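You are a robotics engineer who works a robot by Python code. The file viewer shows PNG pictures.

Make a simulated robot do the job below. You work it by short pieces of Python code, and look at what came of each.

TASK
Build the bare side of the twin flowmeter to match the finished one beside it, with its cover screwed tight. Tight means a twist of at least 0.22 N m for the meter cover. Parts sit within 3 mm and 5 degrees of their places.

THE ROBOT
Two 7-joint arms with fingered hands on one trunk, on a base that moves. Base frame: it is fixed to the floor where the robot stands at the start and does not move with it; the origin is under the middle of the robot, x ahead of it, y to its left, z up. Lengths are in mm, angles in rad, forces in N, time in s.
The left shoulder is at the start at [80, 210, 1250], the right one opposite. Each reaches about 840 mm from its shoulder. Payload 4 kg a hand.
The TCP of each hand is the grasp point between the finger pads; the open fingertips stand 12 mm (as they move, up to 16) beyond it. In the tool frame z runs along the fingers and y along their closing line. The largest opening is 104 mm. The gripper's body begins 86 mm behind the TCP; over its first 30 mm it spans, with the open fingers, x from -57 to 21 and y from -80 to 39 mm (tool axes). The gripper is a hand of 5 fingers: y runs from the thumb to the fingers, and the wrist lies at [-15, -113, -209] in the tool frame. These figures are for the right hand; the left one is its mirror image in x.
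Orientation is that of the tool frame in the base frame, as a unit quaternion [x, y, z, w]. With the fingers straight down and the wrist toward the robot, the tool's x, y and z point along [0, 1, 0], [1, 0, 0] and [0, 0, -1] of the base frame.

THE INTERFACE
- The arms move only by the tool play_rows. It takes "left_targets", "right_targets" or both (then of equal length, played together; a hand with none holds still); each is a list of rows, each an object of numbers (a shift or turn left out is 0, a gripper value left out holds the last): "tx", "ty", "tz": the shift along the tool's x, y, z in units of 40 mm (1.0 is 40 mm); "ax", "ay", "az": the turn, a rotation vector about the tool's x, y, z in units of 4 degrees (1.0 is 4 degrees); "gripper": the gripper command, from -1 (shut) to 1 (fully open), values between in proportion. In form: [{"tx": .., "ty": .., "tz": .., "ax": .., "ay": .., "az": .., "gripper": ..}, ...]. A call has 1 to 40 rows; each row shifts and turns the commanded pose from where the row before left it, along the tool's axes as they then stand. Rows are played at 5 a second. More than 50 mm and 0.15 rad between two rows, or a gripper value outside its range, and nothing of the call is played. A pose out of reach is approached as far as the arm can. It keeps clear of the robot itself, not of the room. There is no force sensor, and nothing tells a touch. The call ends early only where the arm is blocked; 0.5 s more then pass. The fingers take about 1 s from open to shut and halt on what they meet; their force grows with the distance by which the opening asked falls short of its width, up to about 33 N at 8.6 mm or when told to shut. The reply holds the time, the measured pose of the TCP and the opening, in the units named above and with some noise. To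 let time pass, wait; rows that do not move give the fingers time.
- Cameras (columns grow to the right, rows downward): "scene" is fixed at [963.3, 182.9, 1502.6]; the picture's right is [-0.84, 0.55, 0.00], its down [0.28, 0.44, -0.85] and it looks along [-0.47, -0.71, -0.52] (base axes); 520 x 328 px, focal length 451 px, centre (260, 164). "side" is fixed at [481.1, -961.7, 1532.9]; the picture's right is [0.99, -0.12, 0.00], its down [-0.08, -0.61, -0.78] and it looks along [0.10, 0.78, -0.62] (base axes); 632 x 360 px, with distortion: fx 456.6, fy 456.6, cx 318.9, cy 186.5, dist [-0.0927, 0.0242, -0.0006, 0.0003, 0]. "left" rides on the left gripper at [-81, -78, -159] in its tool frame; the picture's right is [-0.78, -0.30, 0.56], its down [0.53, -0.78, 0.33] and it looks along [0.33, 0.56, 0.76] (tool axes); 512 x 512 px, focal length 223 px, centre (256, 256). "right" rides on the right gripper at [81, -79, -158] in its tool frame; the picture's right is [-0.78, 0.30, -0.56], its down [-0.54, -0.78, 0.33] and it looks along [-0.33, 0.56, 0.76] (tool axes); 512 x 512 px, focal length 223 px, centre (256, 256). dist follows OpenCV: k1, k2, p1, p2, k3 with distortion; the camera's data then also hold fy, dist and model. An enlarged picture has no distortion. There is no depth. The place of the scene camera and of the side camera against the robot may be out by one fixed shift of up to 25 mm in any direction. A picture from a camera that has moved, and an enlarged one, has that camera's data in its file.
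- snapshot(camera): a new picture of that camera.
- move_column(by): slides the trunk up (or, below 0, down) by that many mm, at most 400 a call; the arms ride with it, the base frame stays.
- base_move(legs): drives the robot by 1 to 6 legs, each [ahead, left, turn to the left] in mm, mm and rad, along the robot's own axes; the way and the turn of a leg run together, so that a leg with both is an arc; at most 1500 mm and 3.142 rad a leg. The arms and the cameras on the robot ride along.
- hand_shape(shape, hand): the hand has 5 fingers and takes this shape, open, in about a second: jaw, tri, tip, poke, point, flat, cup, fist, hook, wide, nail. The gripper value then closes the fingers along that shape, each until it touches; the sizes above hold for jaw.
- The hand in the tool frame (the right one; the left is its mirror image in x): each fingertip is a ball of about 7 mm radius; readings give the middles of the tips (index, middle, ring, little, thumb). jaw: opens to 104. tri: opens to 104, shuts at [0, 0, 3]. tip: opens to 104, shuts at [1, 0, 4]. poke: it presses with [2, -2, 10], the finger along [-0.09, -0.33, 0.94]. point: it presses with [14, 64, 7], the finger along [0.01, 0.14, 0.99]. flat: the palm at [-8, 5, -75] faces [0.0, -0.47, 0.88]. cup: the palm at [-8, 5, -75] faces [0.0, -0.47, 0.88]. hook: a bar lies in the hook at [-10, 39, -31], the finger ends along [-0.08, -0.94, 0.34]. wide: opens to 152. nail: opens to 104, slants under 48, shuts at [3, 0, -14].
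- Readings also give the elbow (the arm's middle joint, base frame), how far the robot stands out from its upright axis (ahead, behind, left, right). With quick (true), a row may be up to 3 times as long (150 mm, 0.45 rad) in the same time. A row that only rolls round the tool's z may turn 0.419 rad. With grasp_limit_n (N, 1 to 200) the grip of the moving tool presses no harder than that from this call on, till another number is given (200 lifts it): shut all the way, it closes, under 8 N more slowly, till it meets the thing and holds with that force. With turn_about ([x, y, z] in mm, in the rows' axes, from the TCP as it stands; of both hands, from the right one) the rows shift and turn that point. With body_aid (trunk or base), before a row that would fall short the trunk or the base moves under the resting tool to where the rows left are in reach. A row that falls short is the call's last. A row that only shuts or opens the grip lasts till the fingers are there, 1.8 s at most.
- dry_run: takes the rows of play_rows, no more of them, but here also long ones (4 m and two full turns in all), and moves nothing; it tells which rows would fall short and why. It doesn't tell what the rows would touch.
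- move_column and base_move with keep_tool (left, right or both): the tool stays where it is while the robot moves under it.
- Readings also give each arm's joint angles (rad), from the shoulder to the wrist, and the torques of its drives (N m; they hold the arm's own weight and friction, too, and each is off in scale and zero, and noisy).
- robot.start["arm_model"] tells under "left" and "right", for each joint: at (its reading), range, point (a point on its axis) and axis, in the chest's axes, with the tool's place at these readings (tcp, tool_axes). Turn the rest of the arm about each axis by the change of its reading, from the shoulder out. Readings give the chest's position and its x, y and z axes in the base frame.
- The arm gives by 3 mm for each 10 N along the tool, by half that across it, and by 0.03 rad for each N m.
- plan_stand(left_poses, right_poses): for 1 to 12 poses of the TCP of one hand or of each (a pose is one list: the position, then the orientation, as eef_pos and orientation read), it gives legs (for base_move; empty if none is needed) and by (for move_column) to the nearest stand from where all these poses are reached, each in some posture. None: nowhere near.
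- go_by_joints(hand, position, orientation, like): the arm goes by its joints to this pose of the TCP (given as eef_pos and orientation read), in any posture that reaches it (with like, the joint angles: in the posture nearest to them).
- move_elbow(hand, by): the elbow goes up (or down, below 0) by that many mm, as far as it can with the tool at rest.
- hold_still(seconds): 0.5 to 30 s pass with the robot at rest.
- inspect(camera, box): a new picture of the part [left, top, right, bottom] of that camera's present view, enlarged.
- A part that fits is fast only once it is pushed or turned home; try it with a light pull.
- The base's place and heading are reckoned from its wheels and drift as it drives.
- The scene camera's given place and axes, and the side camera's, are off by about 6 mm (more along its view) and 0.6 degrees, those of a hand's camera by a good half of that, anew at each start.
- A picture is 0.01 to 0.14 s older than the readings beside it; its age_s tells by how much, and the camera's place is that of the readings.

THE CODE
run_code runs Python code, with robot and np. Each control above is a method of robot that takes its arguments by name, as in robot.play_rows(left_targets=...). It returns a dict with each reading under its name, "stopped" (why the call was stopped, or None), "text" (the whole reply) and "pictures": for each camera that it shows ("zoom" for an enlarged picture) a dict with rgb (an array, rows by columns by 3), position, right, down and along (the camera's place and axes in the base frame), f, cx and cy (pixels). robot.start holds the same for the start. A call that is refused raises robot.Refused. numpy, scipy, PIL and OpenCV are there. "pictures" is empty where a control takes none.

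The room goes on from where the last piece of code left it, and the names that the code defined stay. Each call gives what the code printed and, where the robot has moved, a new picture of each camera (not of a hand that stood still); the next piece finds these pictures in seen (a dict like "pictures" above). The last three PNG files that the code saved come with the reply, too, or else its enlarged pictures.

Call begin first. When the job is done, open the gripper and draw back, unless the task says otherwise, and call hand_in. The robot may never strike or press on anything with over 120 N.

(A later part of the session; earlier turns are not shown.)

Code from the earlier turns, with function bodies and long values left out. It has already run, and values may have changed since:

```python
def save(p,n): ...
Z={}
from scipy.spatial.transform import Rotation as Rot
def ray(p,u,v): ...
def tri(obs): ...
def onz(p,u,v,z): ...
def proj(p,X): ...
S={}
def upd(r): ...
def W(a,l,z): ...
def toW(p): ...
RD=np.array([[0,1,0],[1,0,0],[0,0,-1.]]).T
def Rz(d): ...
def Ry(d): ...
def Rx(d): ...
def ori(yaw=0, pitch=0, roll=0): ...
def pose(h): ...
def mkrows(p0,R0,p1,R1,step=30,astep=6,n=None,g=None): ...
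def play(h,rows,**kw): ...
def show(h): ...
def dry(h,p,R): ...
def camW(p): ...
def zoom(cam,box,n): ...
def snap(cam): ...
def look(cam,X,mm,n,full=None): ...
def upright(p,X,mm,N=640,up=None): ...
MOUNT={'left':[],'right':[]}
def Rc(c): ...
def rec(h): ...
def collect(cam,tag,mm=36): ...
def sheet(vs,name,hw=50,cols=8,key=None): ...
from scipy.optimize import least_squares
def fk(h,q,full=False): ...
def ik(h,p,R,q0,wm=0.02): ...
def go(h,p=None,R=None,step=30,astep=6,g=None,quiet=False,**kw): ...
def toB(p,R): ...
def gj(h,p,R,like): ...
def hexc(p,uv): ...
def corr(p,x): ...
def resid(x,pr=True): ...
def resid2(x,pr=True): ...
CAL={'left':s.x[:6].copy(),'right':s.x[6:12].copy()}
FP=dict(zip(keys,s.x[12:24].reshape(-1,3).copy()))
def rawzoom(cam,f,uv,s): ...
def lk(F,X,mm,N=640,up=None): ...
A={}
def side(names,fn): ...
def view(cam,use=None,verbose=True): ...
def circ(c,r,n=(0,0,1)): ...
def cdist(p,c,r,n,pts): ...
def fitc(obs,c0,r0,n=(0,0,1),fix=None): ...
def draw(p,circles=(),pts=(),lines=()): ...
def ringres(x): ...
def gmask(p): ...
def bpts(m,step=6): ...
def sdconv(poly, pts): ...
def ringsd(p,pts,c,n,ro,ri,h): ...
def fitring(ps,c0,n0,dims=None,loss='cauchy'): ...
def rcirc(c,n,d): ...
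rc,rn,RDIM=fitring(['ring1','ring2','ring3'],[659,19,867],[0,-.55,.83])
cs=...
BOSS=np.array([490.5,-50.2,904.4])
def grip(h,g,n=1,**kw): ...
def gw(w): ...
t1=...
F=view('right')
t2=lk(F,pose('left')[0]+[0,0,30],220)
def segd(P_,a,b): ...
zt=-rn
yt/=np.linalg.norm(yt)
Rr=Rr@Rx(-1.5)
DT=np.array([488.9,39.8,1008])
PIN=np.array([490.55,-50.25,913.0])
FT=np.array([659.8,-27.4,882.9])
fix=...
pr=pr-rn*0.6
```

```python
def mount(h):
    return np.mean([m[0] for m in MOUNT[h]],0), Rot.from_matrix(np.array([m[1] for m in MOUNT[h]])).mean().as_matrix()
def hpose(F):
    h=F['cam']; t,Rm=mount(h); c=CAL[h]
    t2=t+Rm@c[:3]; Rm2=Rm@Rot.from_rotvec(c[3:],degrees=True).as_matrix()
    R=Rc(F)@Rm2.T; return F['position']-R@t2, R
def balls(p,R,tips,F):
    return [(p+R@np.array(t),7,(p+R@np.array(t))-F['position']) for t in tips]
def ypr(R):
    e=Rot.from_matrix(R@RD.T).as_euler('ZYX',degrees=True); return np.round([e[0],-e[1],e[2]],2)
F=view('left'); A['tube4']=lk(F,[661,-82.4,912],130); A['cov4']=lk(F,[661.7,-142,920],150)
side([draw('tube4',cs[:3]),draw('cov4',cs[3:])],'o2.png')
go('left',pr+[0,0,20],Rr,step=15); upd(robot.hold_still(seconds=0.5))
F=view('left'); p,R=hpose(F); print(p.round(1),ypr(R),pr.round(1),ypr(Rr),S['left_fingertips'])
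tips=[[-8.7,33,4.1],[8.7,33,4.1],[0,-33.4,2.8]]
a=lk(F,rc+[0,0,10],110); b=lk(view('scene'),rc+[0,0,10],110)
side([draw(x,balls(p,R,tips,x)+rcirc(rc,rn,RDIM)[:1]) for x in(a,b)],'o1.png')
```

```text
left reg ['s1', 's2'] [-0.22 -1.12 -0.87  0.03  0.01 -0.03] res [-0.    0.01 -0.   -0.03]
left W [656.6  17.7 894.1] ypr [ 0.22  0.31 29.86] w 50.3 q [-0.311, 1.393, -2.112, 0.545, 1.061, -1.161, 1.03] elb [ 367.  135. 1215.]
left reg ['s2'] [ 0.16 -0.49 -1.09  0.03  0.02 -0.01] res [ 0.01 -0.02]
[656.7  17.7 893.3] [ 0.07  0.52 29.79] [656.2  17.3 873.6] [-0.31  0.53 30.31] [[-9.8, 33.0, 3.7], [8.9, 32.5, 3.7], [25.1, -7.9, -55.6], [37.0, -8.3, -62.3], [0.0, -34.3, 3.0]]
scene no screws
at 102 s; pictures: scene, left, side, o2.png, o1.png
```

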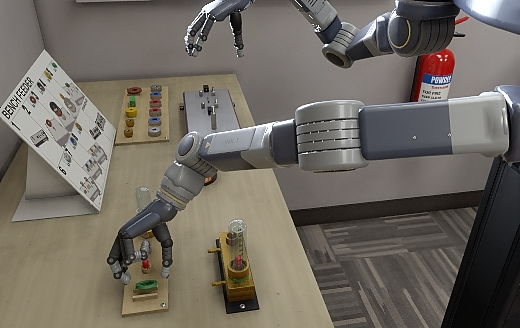

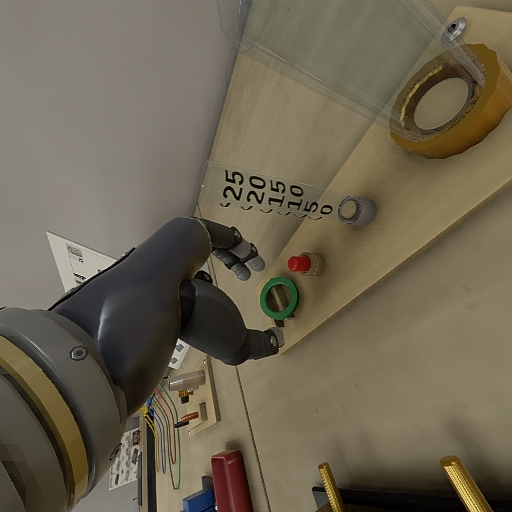

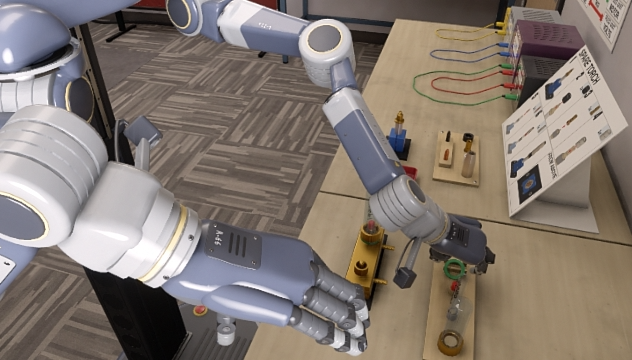

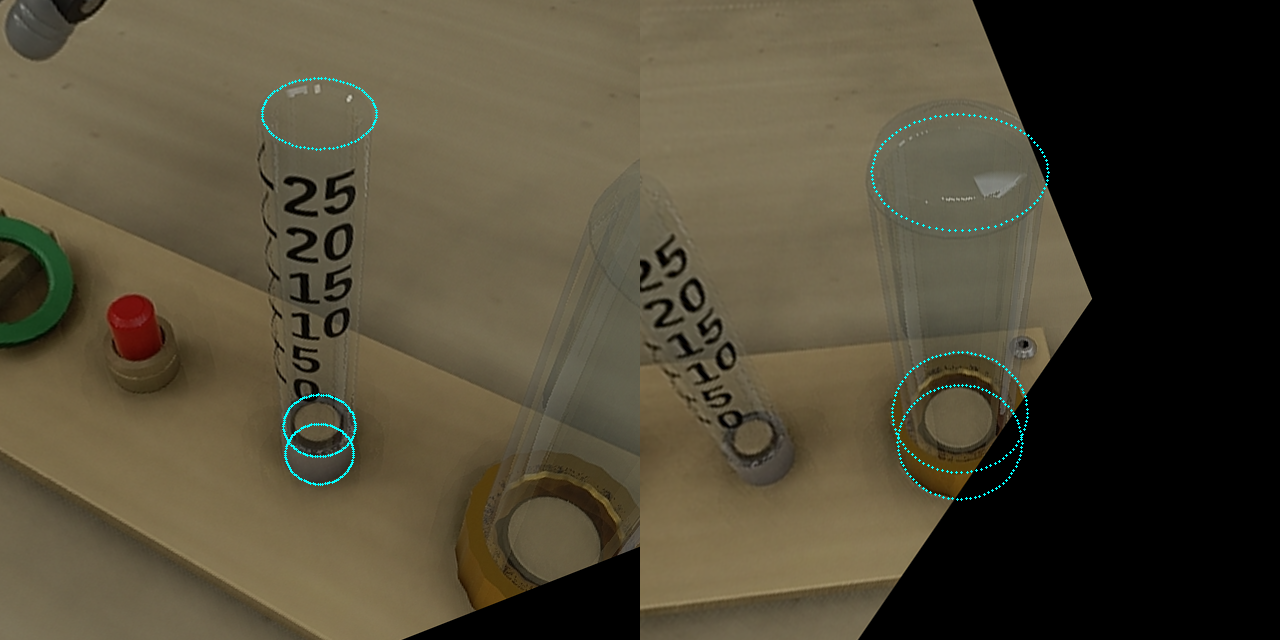

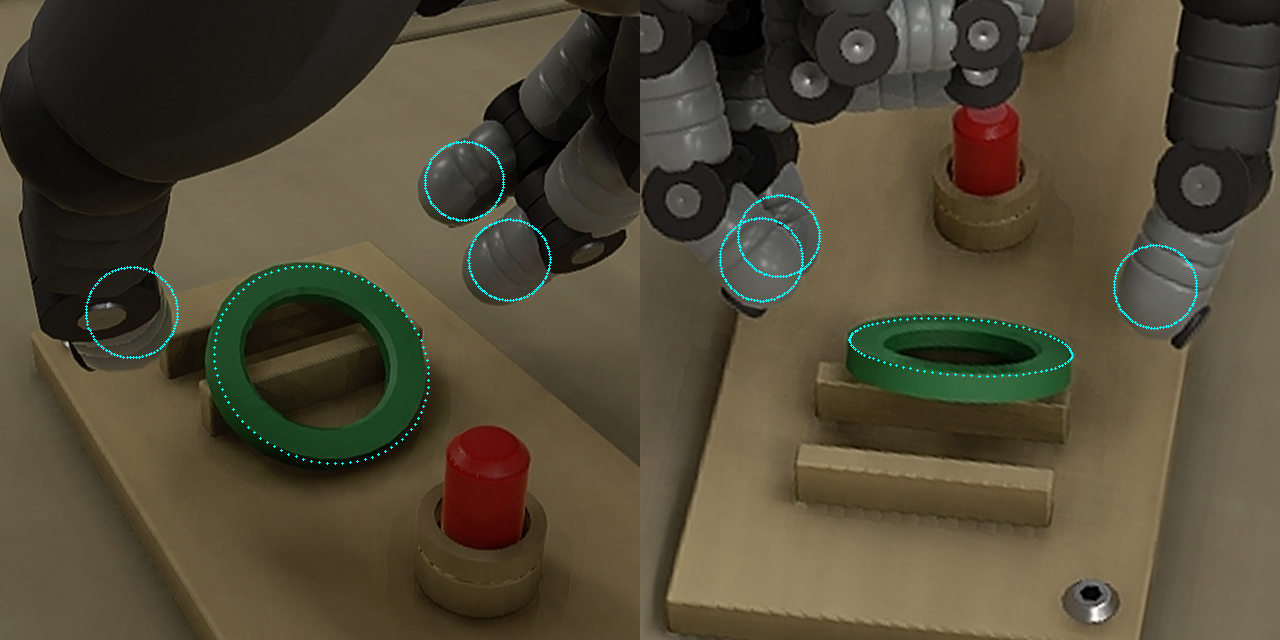

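```python
def rel(h,d,dR=None,step=10,astep=4,g=None,n=None,**kw):
    p0,R0=pose(h); R1=R0 if dR is None else dR@R0
    return play(h,mkrows(p0,R0,p0+np.array(d,float),R1,step,astep,n=n,g=g),**kw)
rel('left',[-0.3,-0.4,-17.7],step=6); upd(robot.hold_still(seconds=0.5)); show('left')
F=view('left'); p,R=hpose(F); print(p.round(1),ypr(R),pr.round(1),ypr(Rr),S['left_fingertips'])
a=lk(F,rc,100); b=lk(view('scene'),rc,100)
side([draw(x,balls(p,R,tips,x)+rcirc(rc,rn,RDIM)[:1]) for x in(a,b)],'o1.png')
```

```text
left W [657.1  17.4 874.6] ypr [ 0.2   0.37 29.96] w 50.3 q [-0.335, 1.347, -2.108, 0.487, 1.047, -1.133, 1.031] elb [ 360.  134. 1200.]
left no screws
[656.1  18.1 874.5] [ 0.26  0.58 29.82] [656.2  17.3 873.6] [-0.31  0.53 30.31] [[-9.8, 33.0, 3.7], [8.9, 32.5, 3.7], [25.1, -7.9, -55.6], [37.0, -8.3, -62.3], [0.0, -34.3, 3.0]]
scene no screws
at 103 s; pictures: scene, left, side, o1.png
```

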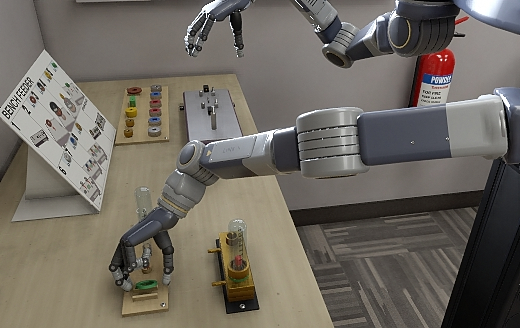

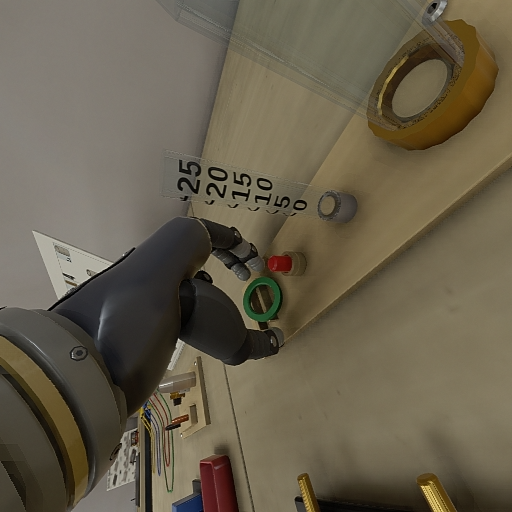

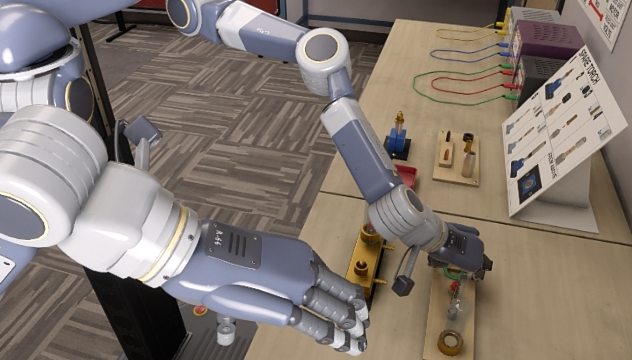

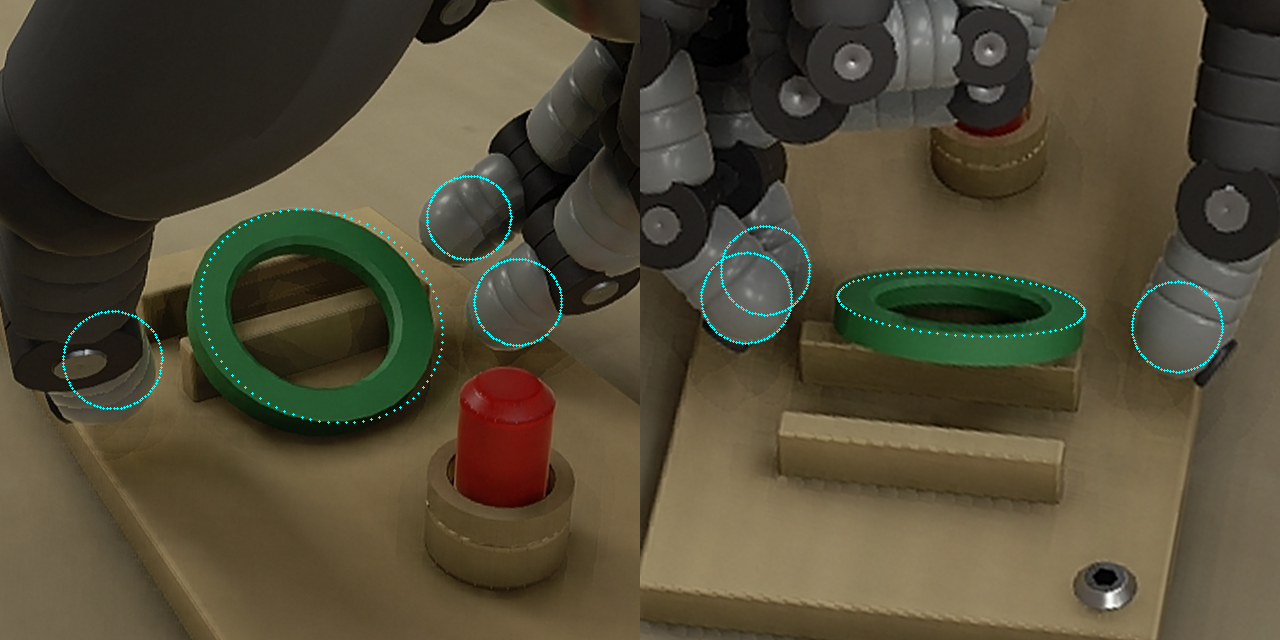

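```python
grip('left',-1,1,grasp_limit_n=6); upd(robot.hold_still(seconds=1.0)); show('left'); print(S['left_fingertips'])
F=view('left'); p,R=hpose(F)
a=lk(F,rc,100); b=lk(view('scene'),rc,100)
side([draw(x,rcirc(rc,rn,RDIM)[:1]) for x in(a,b)],'o1.png')
```

```text
left W [658.1  18.6 875.8] ypr [ 0.05  0.59 29.94] w 34.3 q [-0.333, 1.349, -2.11, 0.487, 1.045, -1.131, 1.031] elb [ 364.  132. 1201.]
[[-8.8, 23.5, 4.4], [8.8, 24.4, 4.2], [24.4, -5.8, -64.0], [36.3, -8.2, -68.6], [0.6, -24.3, 3.9]]
left no screws
scene no screws
at 106 s; pictures: scene, left, side, o1.png
```

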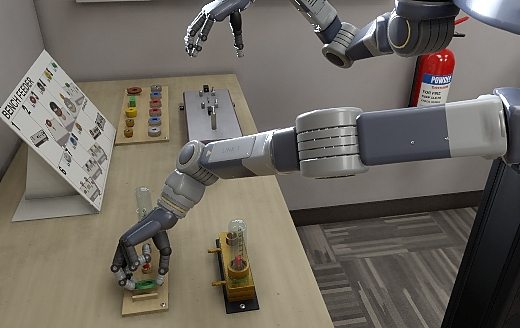

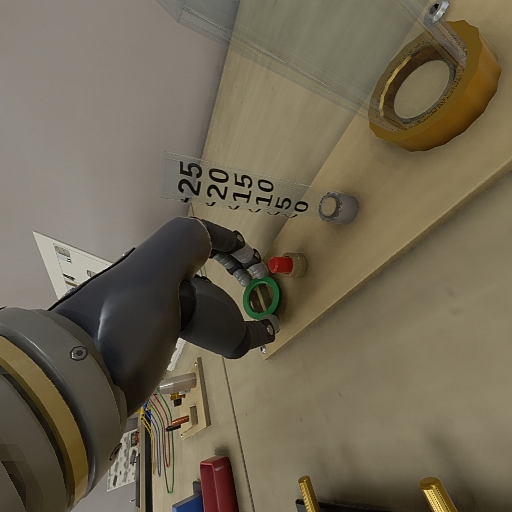

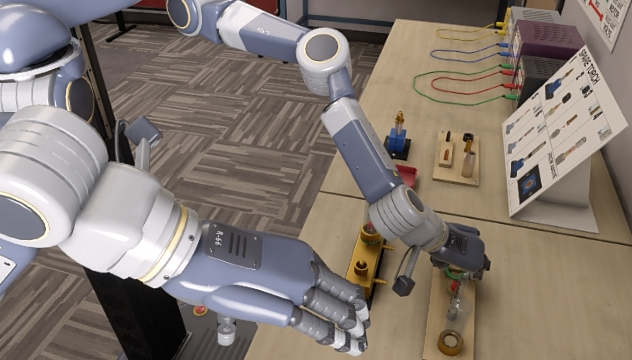

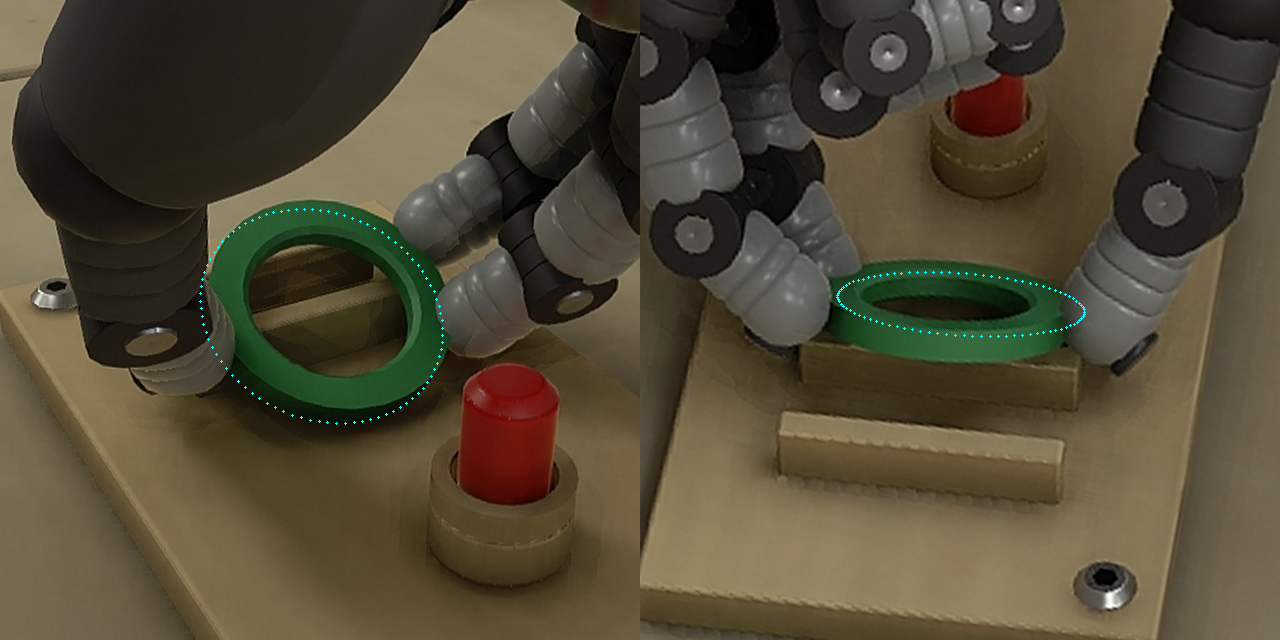

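```python
rel('left',[0,0,30],step=6); rel('left',[0,0,100],step=20); upd(robot.hold_still(seconds=0.5)); show('left')
F=view('left'); p,R=hpose(F); X=p+R@[0,0,6]
a=lk(F,X,70); b=lk(view('scene'),X,70)
c1,n1,_=fitring([a],X,-R[:,2],RDIM); print((c1-p)@R,n1@R)
c1,n1,_=fitring([a,b],X,-R[:,2],RDIM); print((c1-p)@R,n1@R)
side([draw(x,rcirc(c1,n1,RDIM)) for x in(a,b)],'o1.png')
```

```text
left W [ 655.4   15.6 1002.4] ypr [ 0.17  0.49 29.74] w 32.0 q [-0.211, 1.604, -1.983, 0.757, 1.061, -1.342, 0.956] elb [ 379.  169. 1275.]
left reg ['s1'] [ 0.63  0.2  -0.27 -0.02  0.06 -0.01] res [0.02 0.01]
scene no screws
ring c [656.23  20.89 995.1 ] n [ 0.007 -0.517  0.856] tilt 31.2 dims [] inl 0.77
[0.57605563 0.6294597  8.65095056] [-0.02345162  0.01357313 -0.99963283]
ring c [654.61  17.91 997.25] n [ 0.039 -0.522  0.852] tilt 31.6 dims [] inl 0.59
[-0.92904824 -0.97461837  5.29075204] [-0.02990996  0.04546511 -0.99851806]
at 109 s; pictures: scene, left, side, o1.png
```

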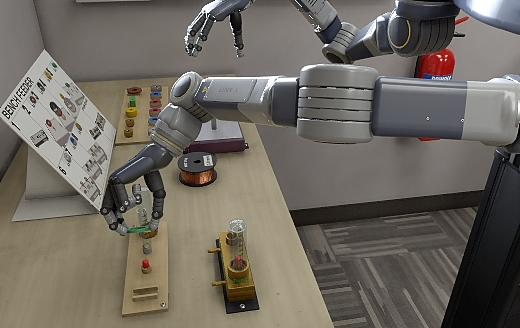

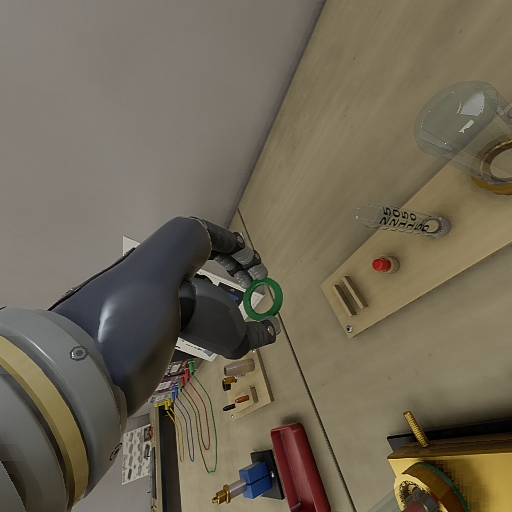

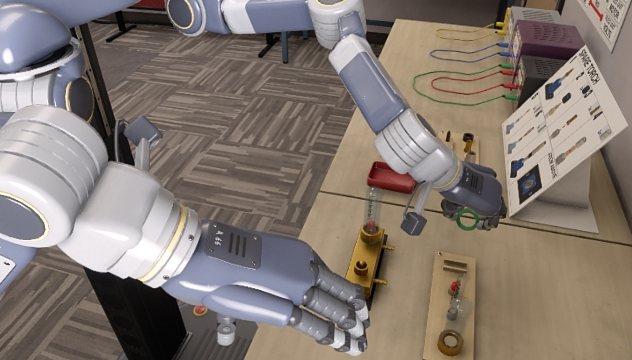

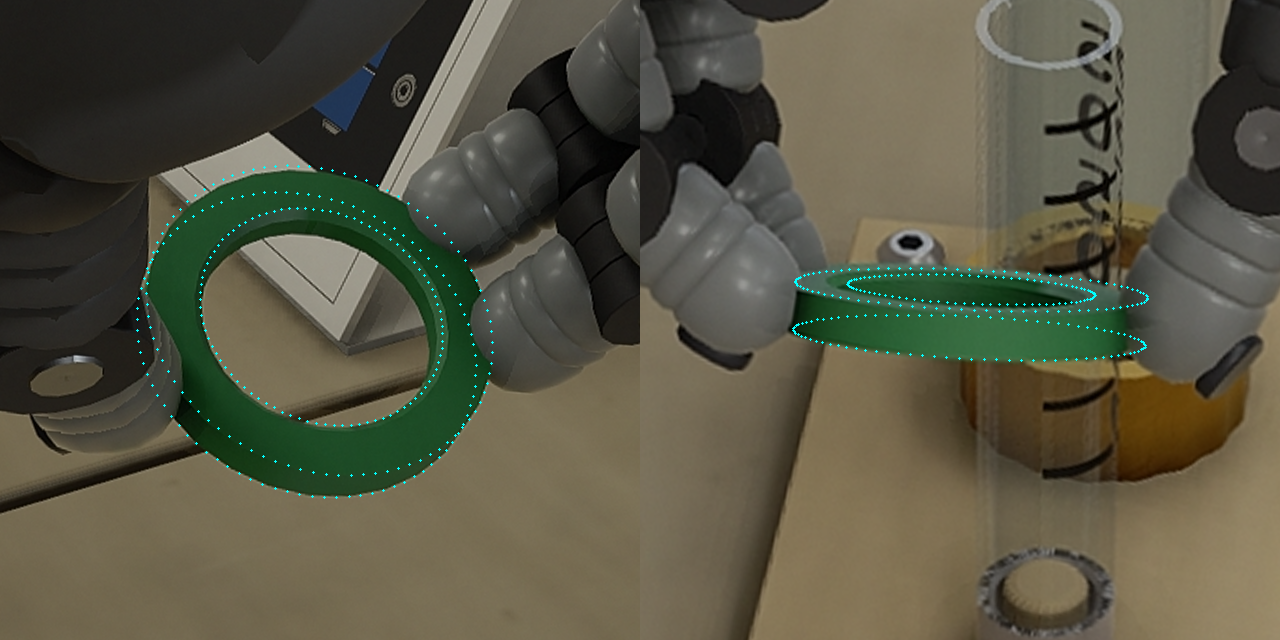

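```python
RT=(c1-p)@R; RN=n1@R
go('right',[540,-300,1080],ori(70,35))
go('left',[600,-30,1070],ori(-5,0,10),step=20,astep=4)
go('left',[490,-50,1050],ori(-5,0,0),step=20,astep=4)
go('left',[491,-49.5,965],ori(-5,0,0),step=15); upd(robot.hold_still(seconds=0.5))
F=view('left'); p,R=hpose(F); X=p+R@RT; FR=view('right')
a=lk(F,X,70); b=lk(FR,X,70); c=lk(view('side'),X,70)
c1,n1,_=fitring([a,b],X,R@RN,RDIM); print((c1-p)@R,n1@R)
side([draw(x,rcirc(c1,n1,RDIM)) for x in(a,b,c)],'o1.png')
```

```text
right W [ 538.5 -299.1 1077.6] ypr [69.76 35.11 -0.25] w 103.7 q [0.986, 1.009, -0.703, 1.073, 1.881, -1.651, -1.269] elb [ 209. -419. 1077.]
left W [ 599.9  -29.4 1072.2] ypr [-5.18  0.14 10.17] w 32.6 q [0.024, 1.782, -1.763, 1.194, 1.176, -1.309, 1.107] elb [ 372.  238. 1313.]
left W [ 491.   -48.9 1051.8] ypr [-5.14 -0.16 -0.04] w 32.4 q [0.145, 1.765, -1.712, 1.649, 1.103, -1.335, 1.515] elb [ 367.  274. 1312.]
left W [491.  -51.7 965.3] ypr [-5.04  0.06  0.1 ] w 32.4 q [0.101, 1.621, -1.883, 1.62, 0.923, -1.229, 1.641] elb [ 375.  260. 1269.]
left reg ['s1', 's2'] [ 0.62 -0.38  0.19  0.04  0.05  0.12] res [-0.01 -0.04  0.03  0.03]
right reg ['s1', 's2', 's4'] [ 0.55  0.44 -1.93 -0.03 -0.03 -0.01] res [-0.08 -0.06  0.05  0.13  0.04 -0.02]
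side no screws
ring c [490.99 -50.42 957.25] n [ 0.013 -0.03   0.999] tilt 1.9 dims [] inl 0.68
[0.54169112 0.39423711 7.91305991] [-0.02637621  0.01477591 -0.99954288]
at 117 s; pictures: scene, right, left, side, o1.png
```

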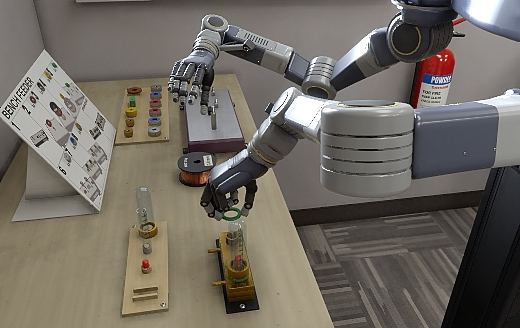

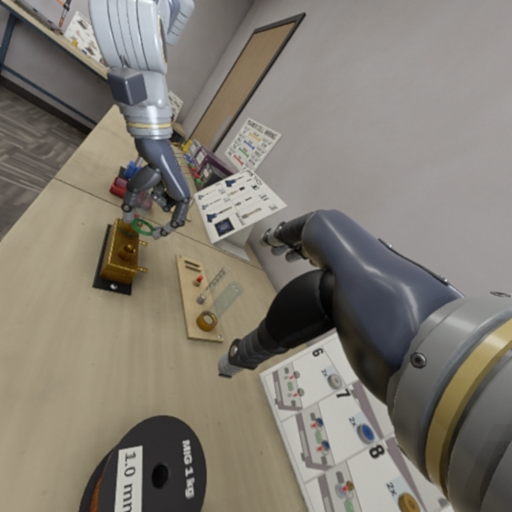

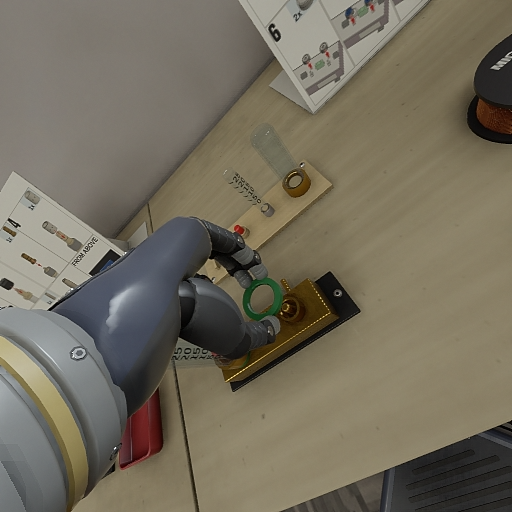

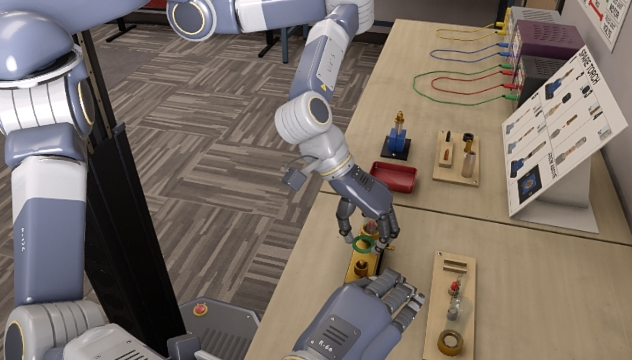

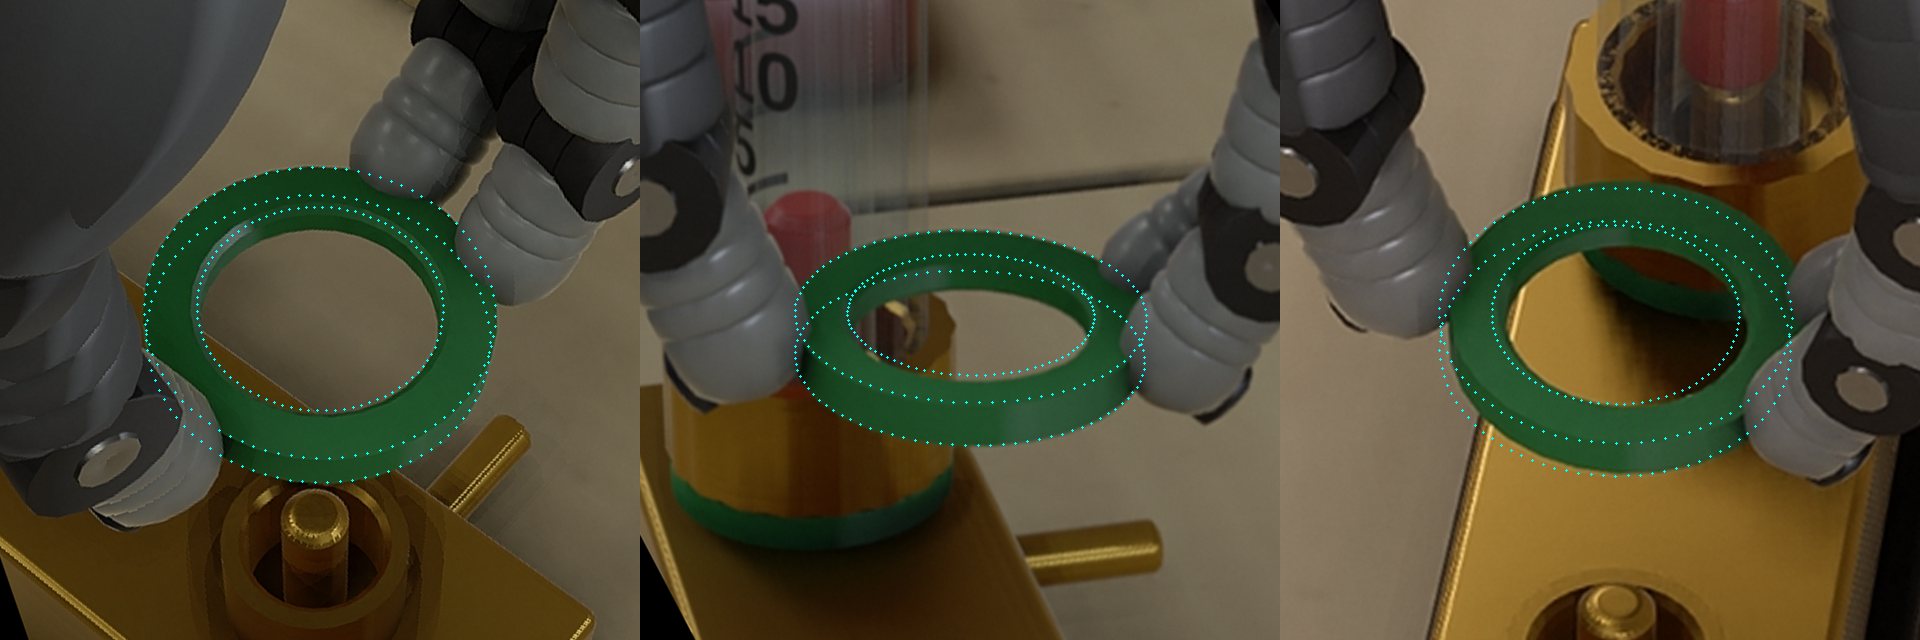

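```python
RT=(c1-p)@R; RN=n1@R
def lev(n): return Rot.from_rotvec(np.cross(n,[0,0,1.])).as_matrix()
rel('left',[-0.6,0.45,-47],dR=lev(n1),step=10); upd(robot.hold_still(seconds=0.5)); show('left')
BC=[(BOSS,12.7),(BOSS-[0,0,15.8],12.7),(PIN,3)]
def ringcheck():
    global c1,n1,p,R
    F=view('left'); p,R=hpose(F); X=p+R@RT; FR=view('right')
    a=lk(F,X,70); b=lk(FR,X,70); c=lk(view('side'),X,70)
    c1,n1,_=fitring([a,b],X,R@RN,RDIM); print((c1-p)@R,n1@R,'off',(c1-BOSS).round(2))
    side([draw(x,rcirc(c1,n1,RDIM)[:1]+BC) for x in(a,b,c)],'o1.png')
ringcheck()
```

```text
left W [489.5 -47.8 917.6] ypr [-4.71  0.97 -1.51] w 32.4 q [0.101, 1.513, -1.963, 1.593, 0.773, -1.162, 1.735] elb [ 376.  261. 1238.]
left reg ['s2', 's4'] [ 0.16 -0.86 -0.3   0.09  0.02 -0.01] res [ 0.   -0.02  0.   -0.  ]
right reg ['s1', 's2'] [ 0.38  0.37 -2.41 -0.02 -0.01 -0.03] res [-0.03 -0.04  0.05  0.06]
side no screws
ring c [490.22 -49.28 909.84] n [ 0.009 -0.005  1.   ] tilt 0.6 dims [] inl 0.7
[ 0.02284953 -0.12612725  6.82433231] [-0.03120158  0.02780068 -0.99912641] off [-0.28  0.92  5.44]
at 119 s; pictures: scene, left, side, o1.png
```

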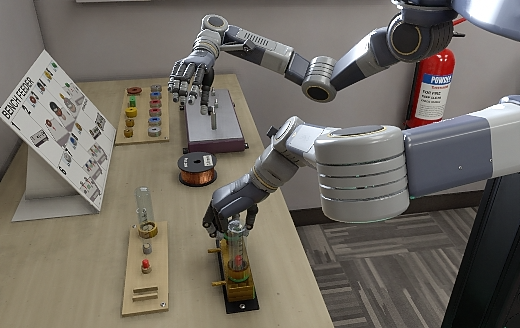

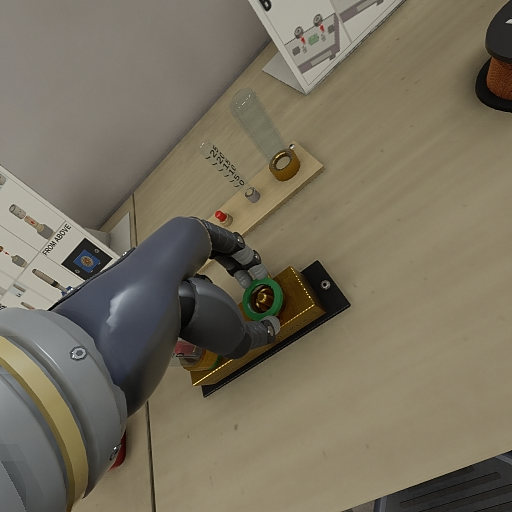

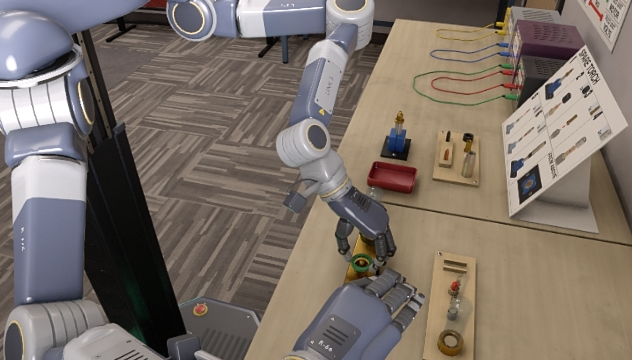

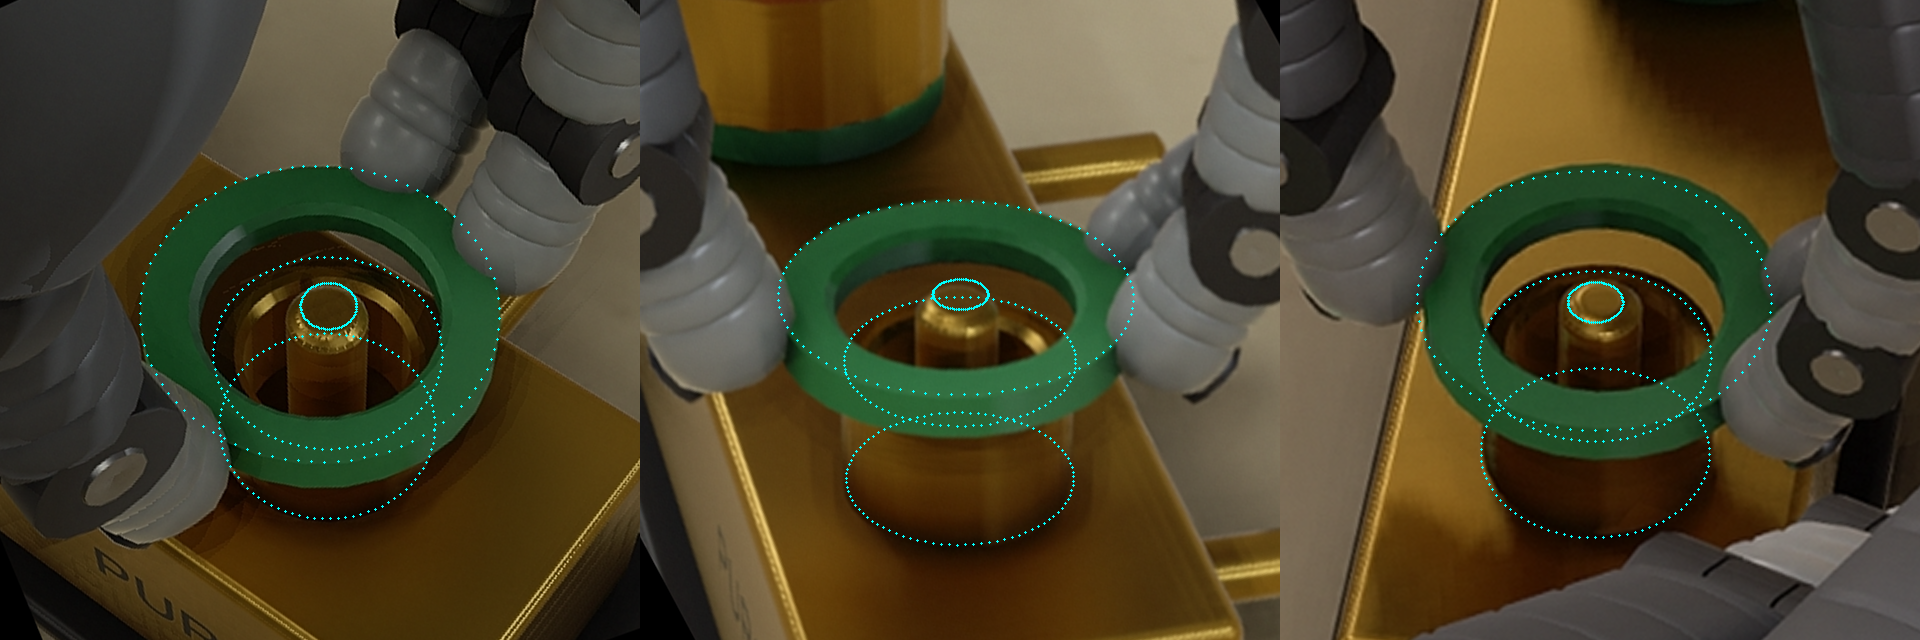

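```python
rel('left',[0.35,-0.95,0],n=2); rel('left',[0,0,-7],step=2); upd(robot.hold_still(seconds=0.5)); show('left'); ringcheck()
```

```text
left W [490.7 -51.2 910. ] ypr [-4.71  0.97 -1.51] w 32.5 q [0.093, 1.494, -1.97, 1.576, 0.757, -1.155, 1.738] elb [ 376.  259. 1234.]
left reg ['s2'] [ 0.56 -0.31 -0.21  0.04  0.05  0.02] res [ 0.02 -0.01]
right reg ['s1', 's2'] [ 0.35  0.39 -2.35 -0.02 -0.01 -0.02] res [-0.03 -0.04  0.05  0.06]
side no screws
ring c [490.56 -50.65 902.83] n [ 0.009 -0.024  1.   ] tilt 1.5 dims [] inl 0.57
[0.78544073 0.06640563 7.39816299] [-0.04855911  0.02791094 -0.99843026] off [ 0.06 -0.45 -1.57]
at 122 s; pictures: scene, left, side, o1.png
```

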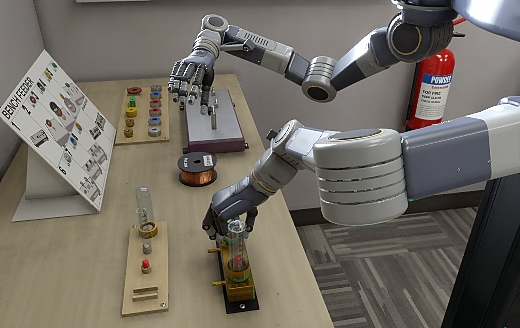

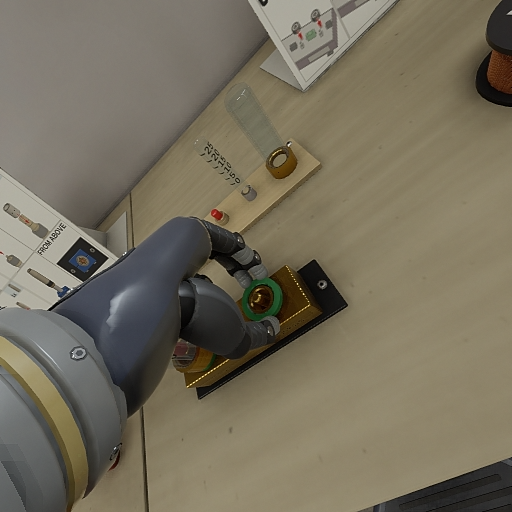

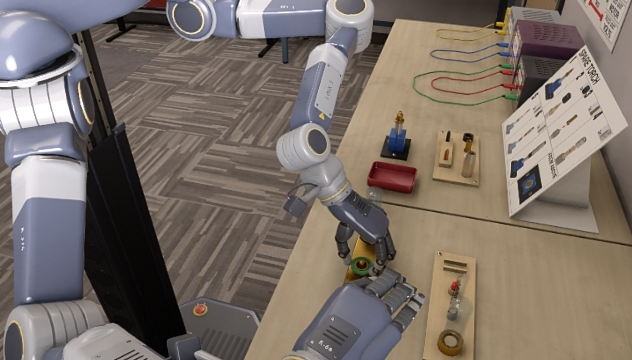

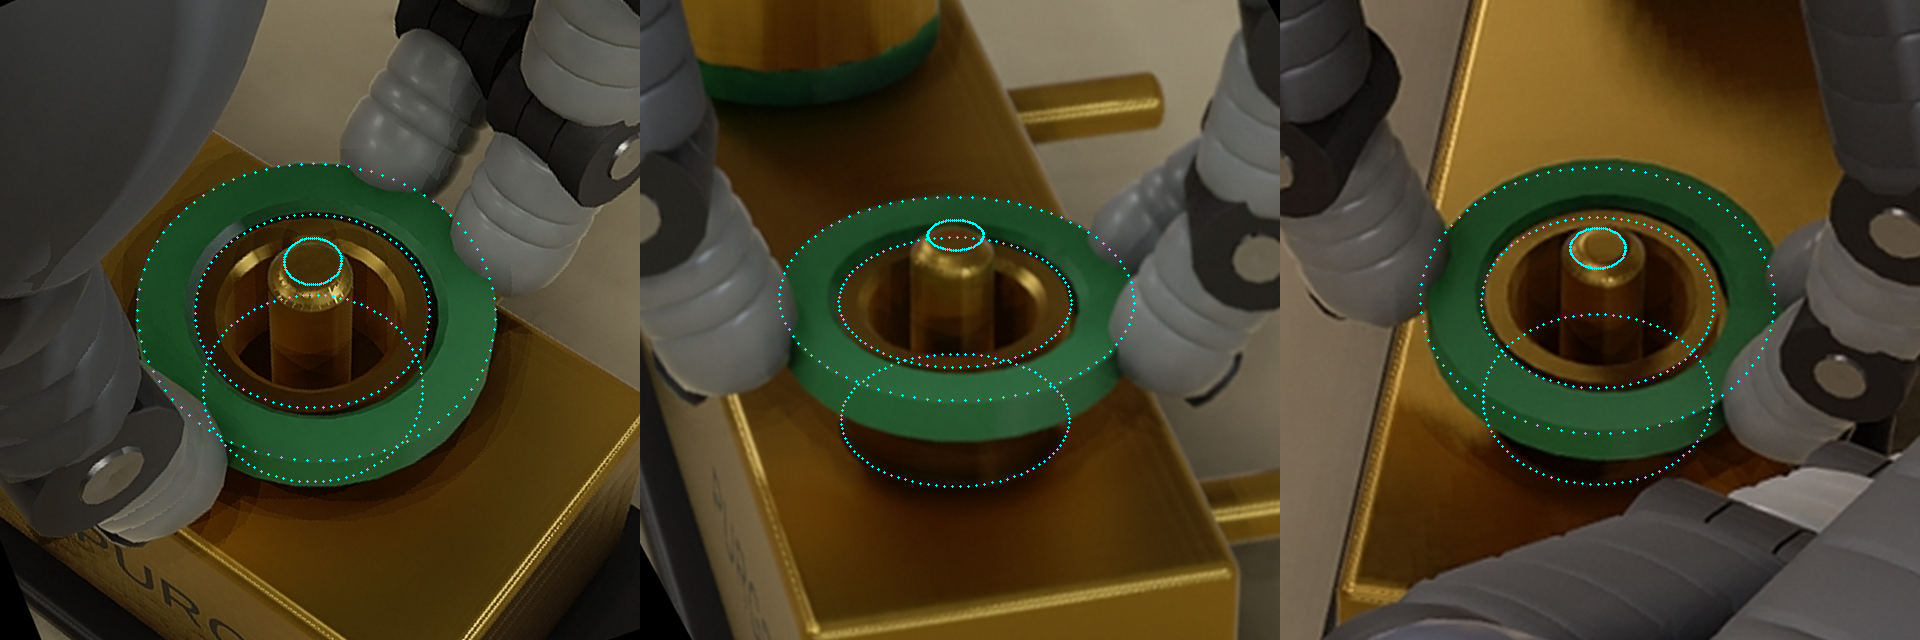

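```python
rel('left',[0.2,0.2,-10.5],step=2); upd(robot.hold_still(seconds=0.5)); show('left'); ringcheck()
grip('left',gw(50),3)
rel('left',[0,0,60],step=10); upd(robot.hold_still(seconds=0.5))
F=view('left'); FR=view('right'); X=BOSS-[0,0,13]
a=lk(F,X,70); b=lk(FR,X,70)
c1,n1,_=fitring([a,b],X,[0,0,1],RDIM)
side([draw(x,rcirc(np.array([490.5,-50.2,891.2]),np.array([0,0,1.]),RDIM)[:2]) for x in(a,b)],'o2.png')
```

```text
left W [490.5 -50.7 901.5] ypr [-4.71  1.28 -1.43] w 33.8 q [0.089, 1.471, -1.981, 1.562, 0.73, -1.147, 1.747] elb [ 375.  256. 1226.]
left reg ['s2', 's4'] [ 0.49 -0.4  -0.27  0.08  0.08  0.06] res [ 0.04 -0.02 -0.02  0.01]
right reg ['s1', 's2'] [ 0.38  0.4  -2.28 -0.02 -0.01 -0.03] res [-0.03 -0.04  0.05  0.06]
side no screws
ring c [490.84 -50.62 894.76] n [ 0.011 -0.016  1.   ] tilt 1.1 dims [] inl 0.46
[ 0.63397254 -0.71498253  6.10451968] [-0.04071976  0.03651491 -0.99850316] off [ 0.34 -0.42 -9.64]
left reg ['s2', 's4'] [ 0.82  0.75 -0.72 -0.03  0.06  0.  ] res [-0.   -0.01  0.02  0.03]
right reg ['s1', 's2', 's4'] [ 0.61  0.5  -1.89 -0.02 -0.04 -0.01] res [-0.09 -0.08  0.05  0.15  0.04 -0.01]
ring c [490.52 -50.47 890.73] n [0.005 0.014 1.   ] tilt 0.8 dims [] inl 0.62
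at 127 s; pictures: scene, left, side, o1.png, o2.png
```

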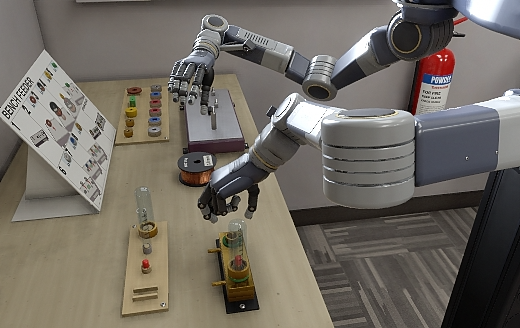

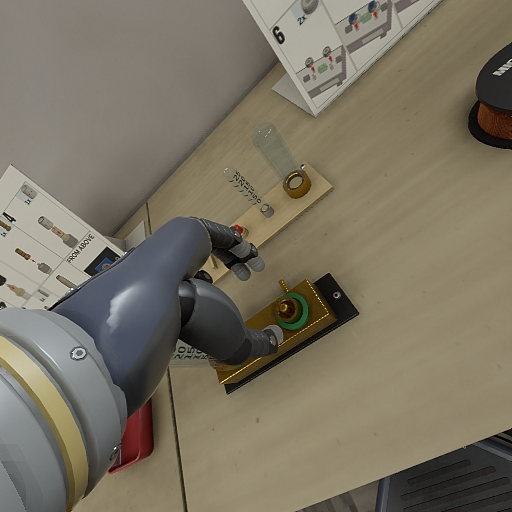

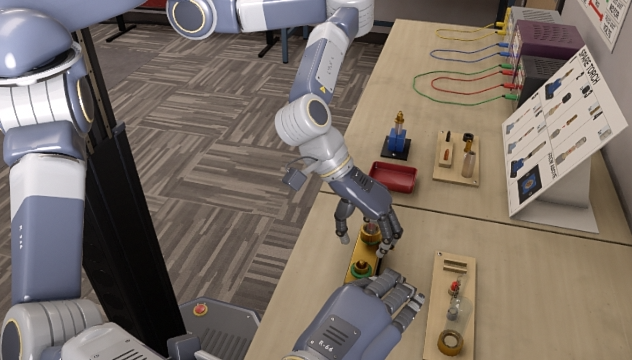

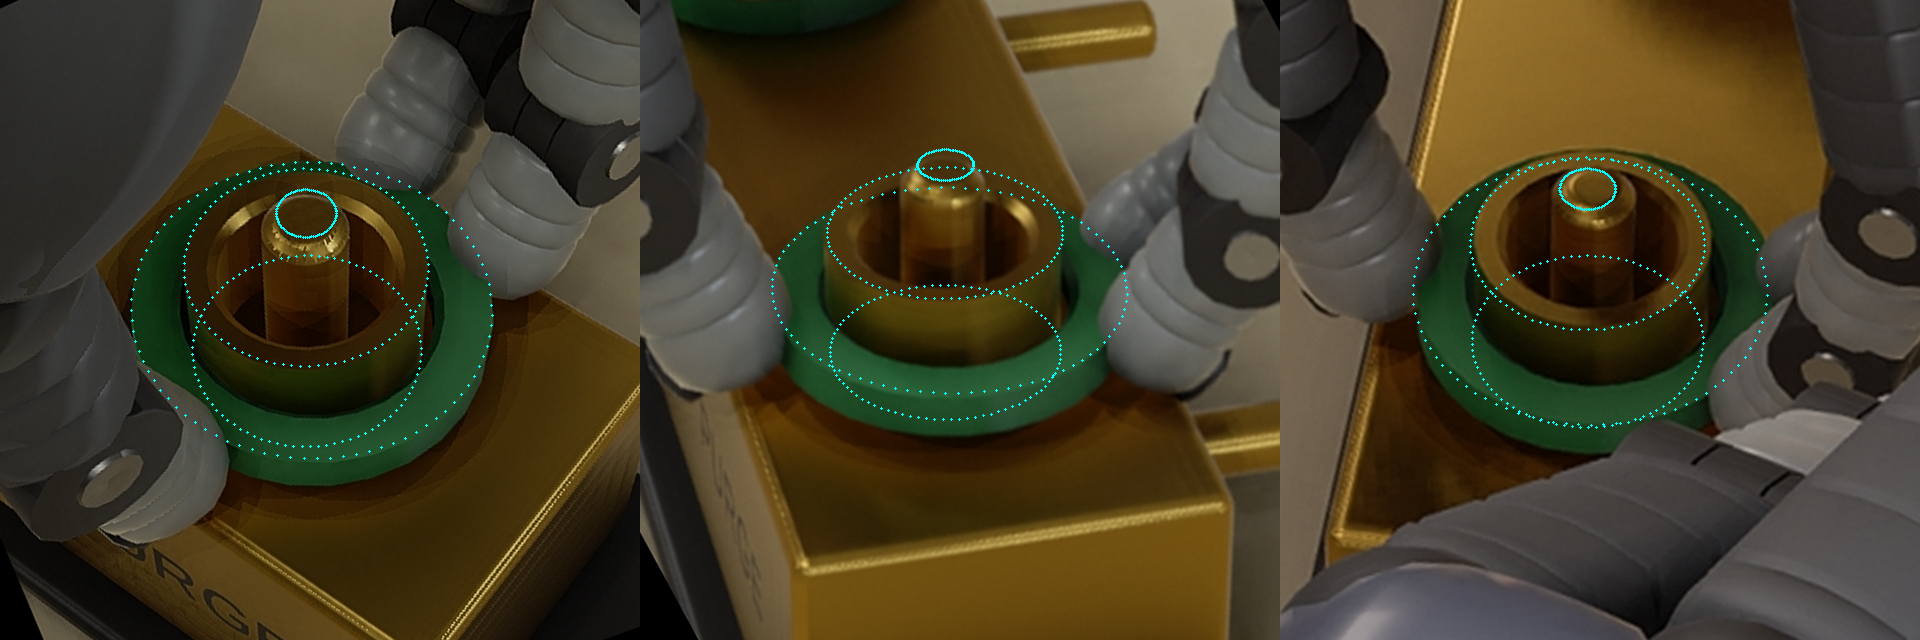

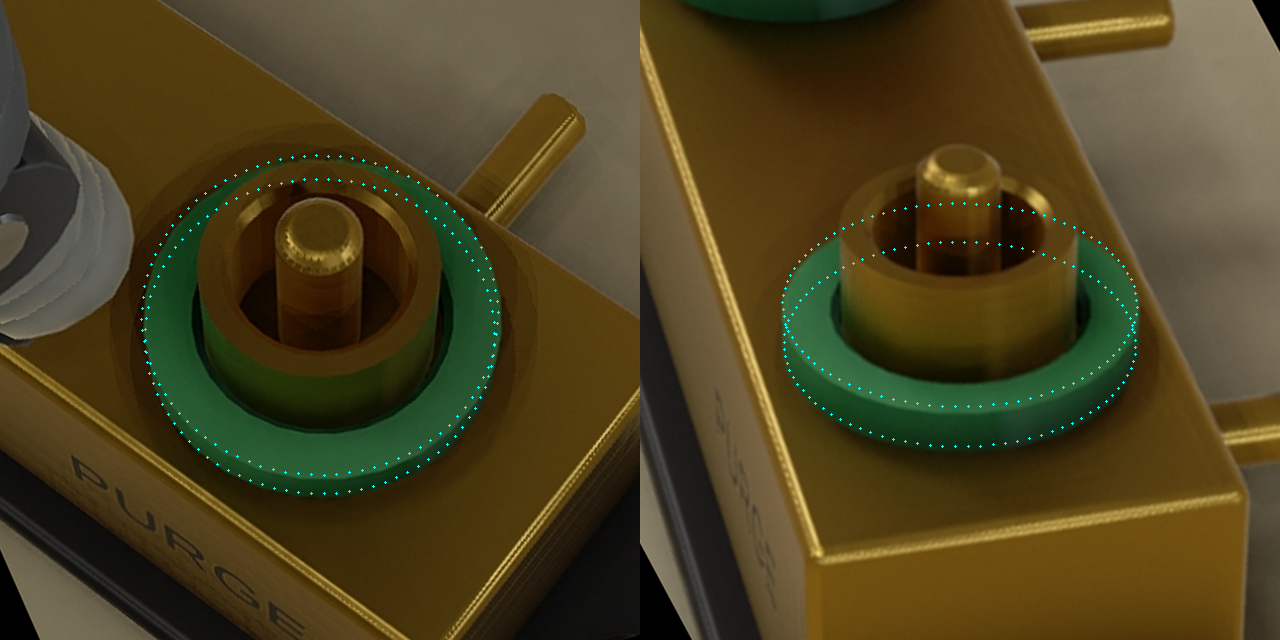

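```python
go('left',[490,-50,1090],ori(-5,5),step=20)
go('left',[480,110,1085],ori(-15,35)); upd(robot.hold_still(seconds=0.5))
DC=np.array([488.6,39.4,0])
F=view('left'); A['d3']=lk(F,DC+[0,0,948],140,N=800); A['t5']=lk(F,[661,-82.4,910],130,N=800)
FR=view('right'); A['d4']=lk(FR,DC+[0,0,948],140,N=800)
cd=[(DC+[0,0,893.7],19.5),(DC+[0,0,913.3],19.5),(DC+[0,0,993.3],8.7),(DC+[0,0,1000],16)]
side([draw('d3',cd),A['t5']],'o1.png'); side([draw('d4',cd)],'o2.png')
```

```text
left W [ 489.   -50.9 1089.8] ypr [-5.22  4.86 -0.33] w 50.2 q [0.157, 1.854, -1.667, 1.71, 1.1, -1.374, 1.555] elb [ 362.  275. 1333.]
left W [ 480.5  109.1 1085.6] ypr [-14.99  35.05   0.38] w 50.2 q [0.939, 1.672, -1.934, 2.309, 0.002, -1.054, 1.784] elb [ 240.  465. 1287.]
left reg ['s1', 's3'] [ 0.45  0.35 -0.24 -0.12  0.03 -0.01] res [-0.02  0.03  0.03 -0.02]
right reg ['s1', 's2', 's4'] [-0.11  0.11 -0.86 -0.   -0.13 -0.03] res [-0.03 -0.02  0.04  0.02 -0.01  0.  ]
at 132 s; pictures: scene, left, side, o1.png, o2.png
```

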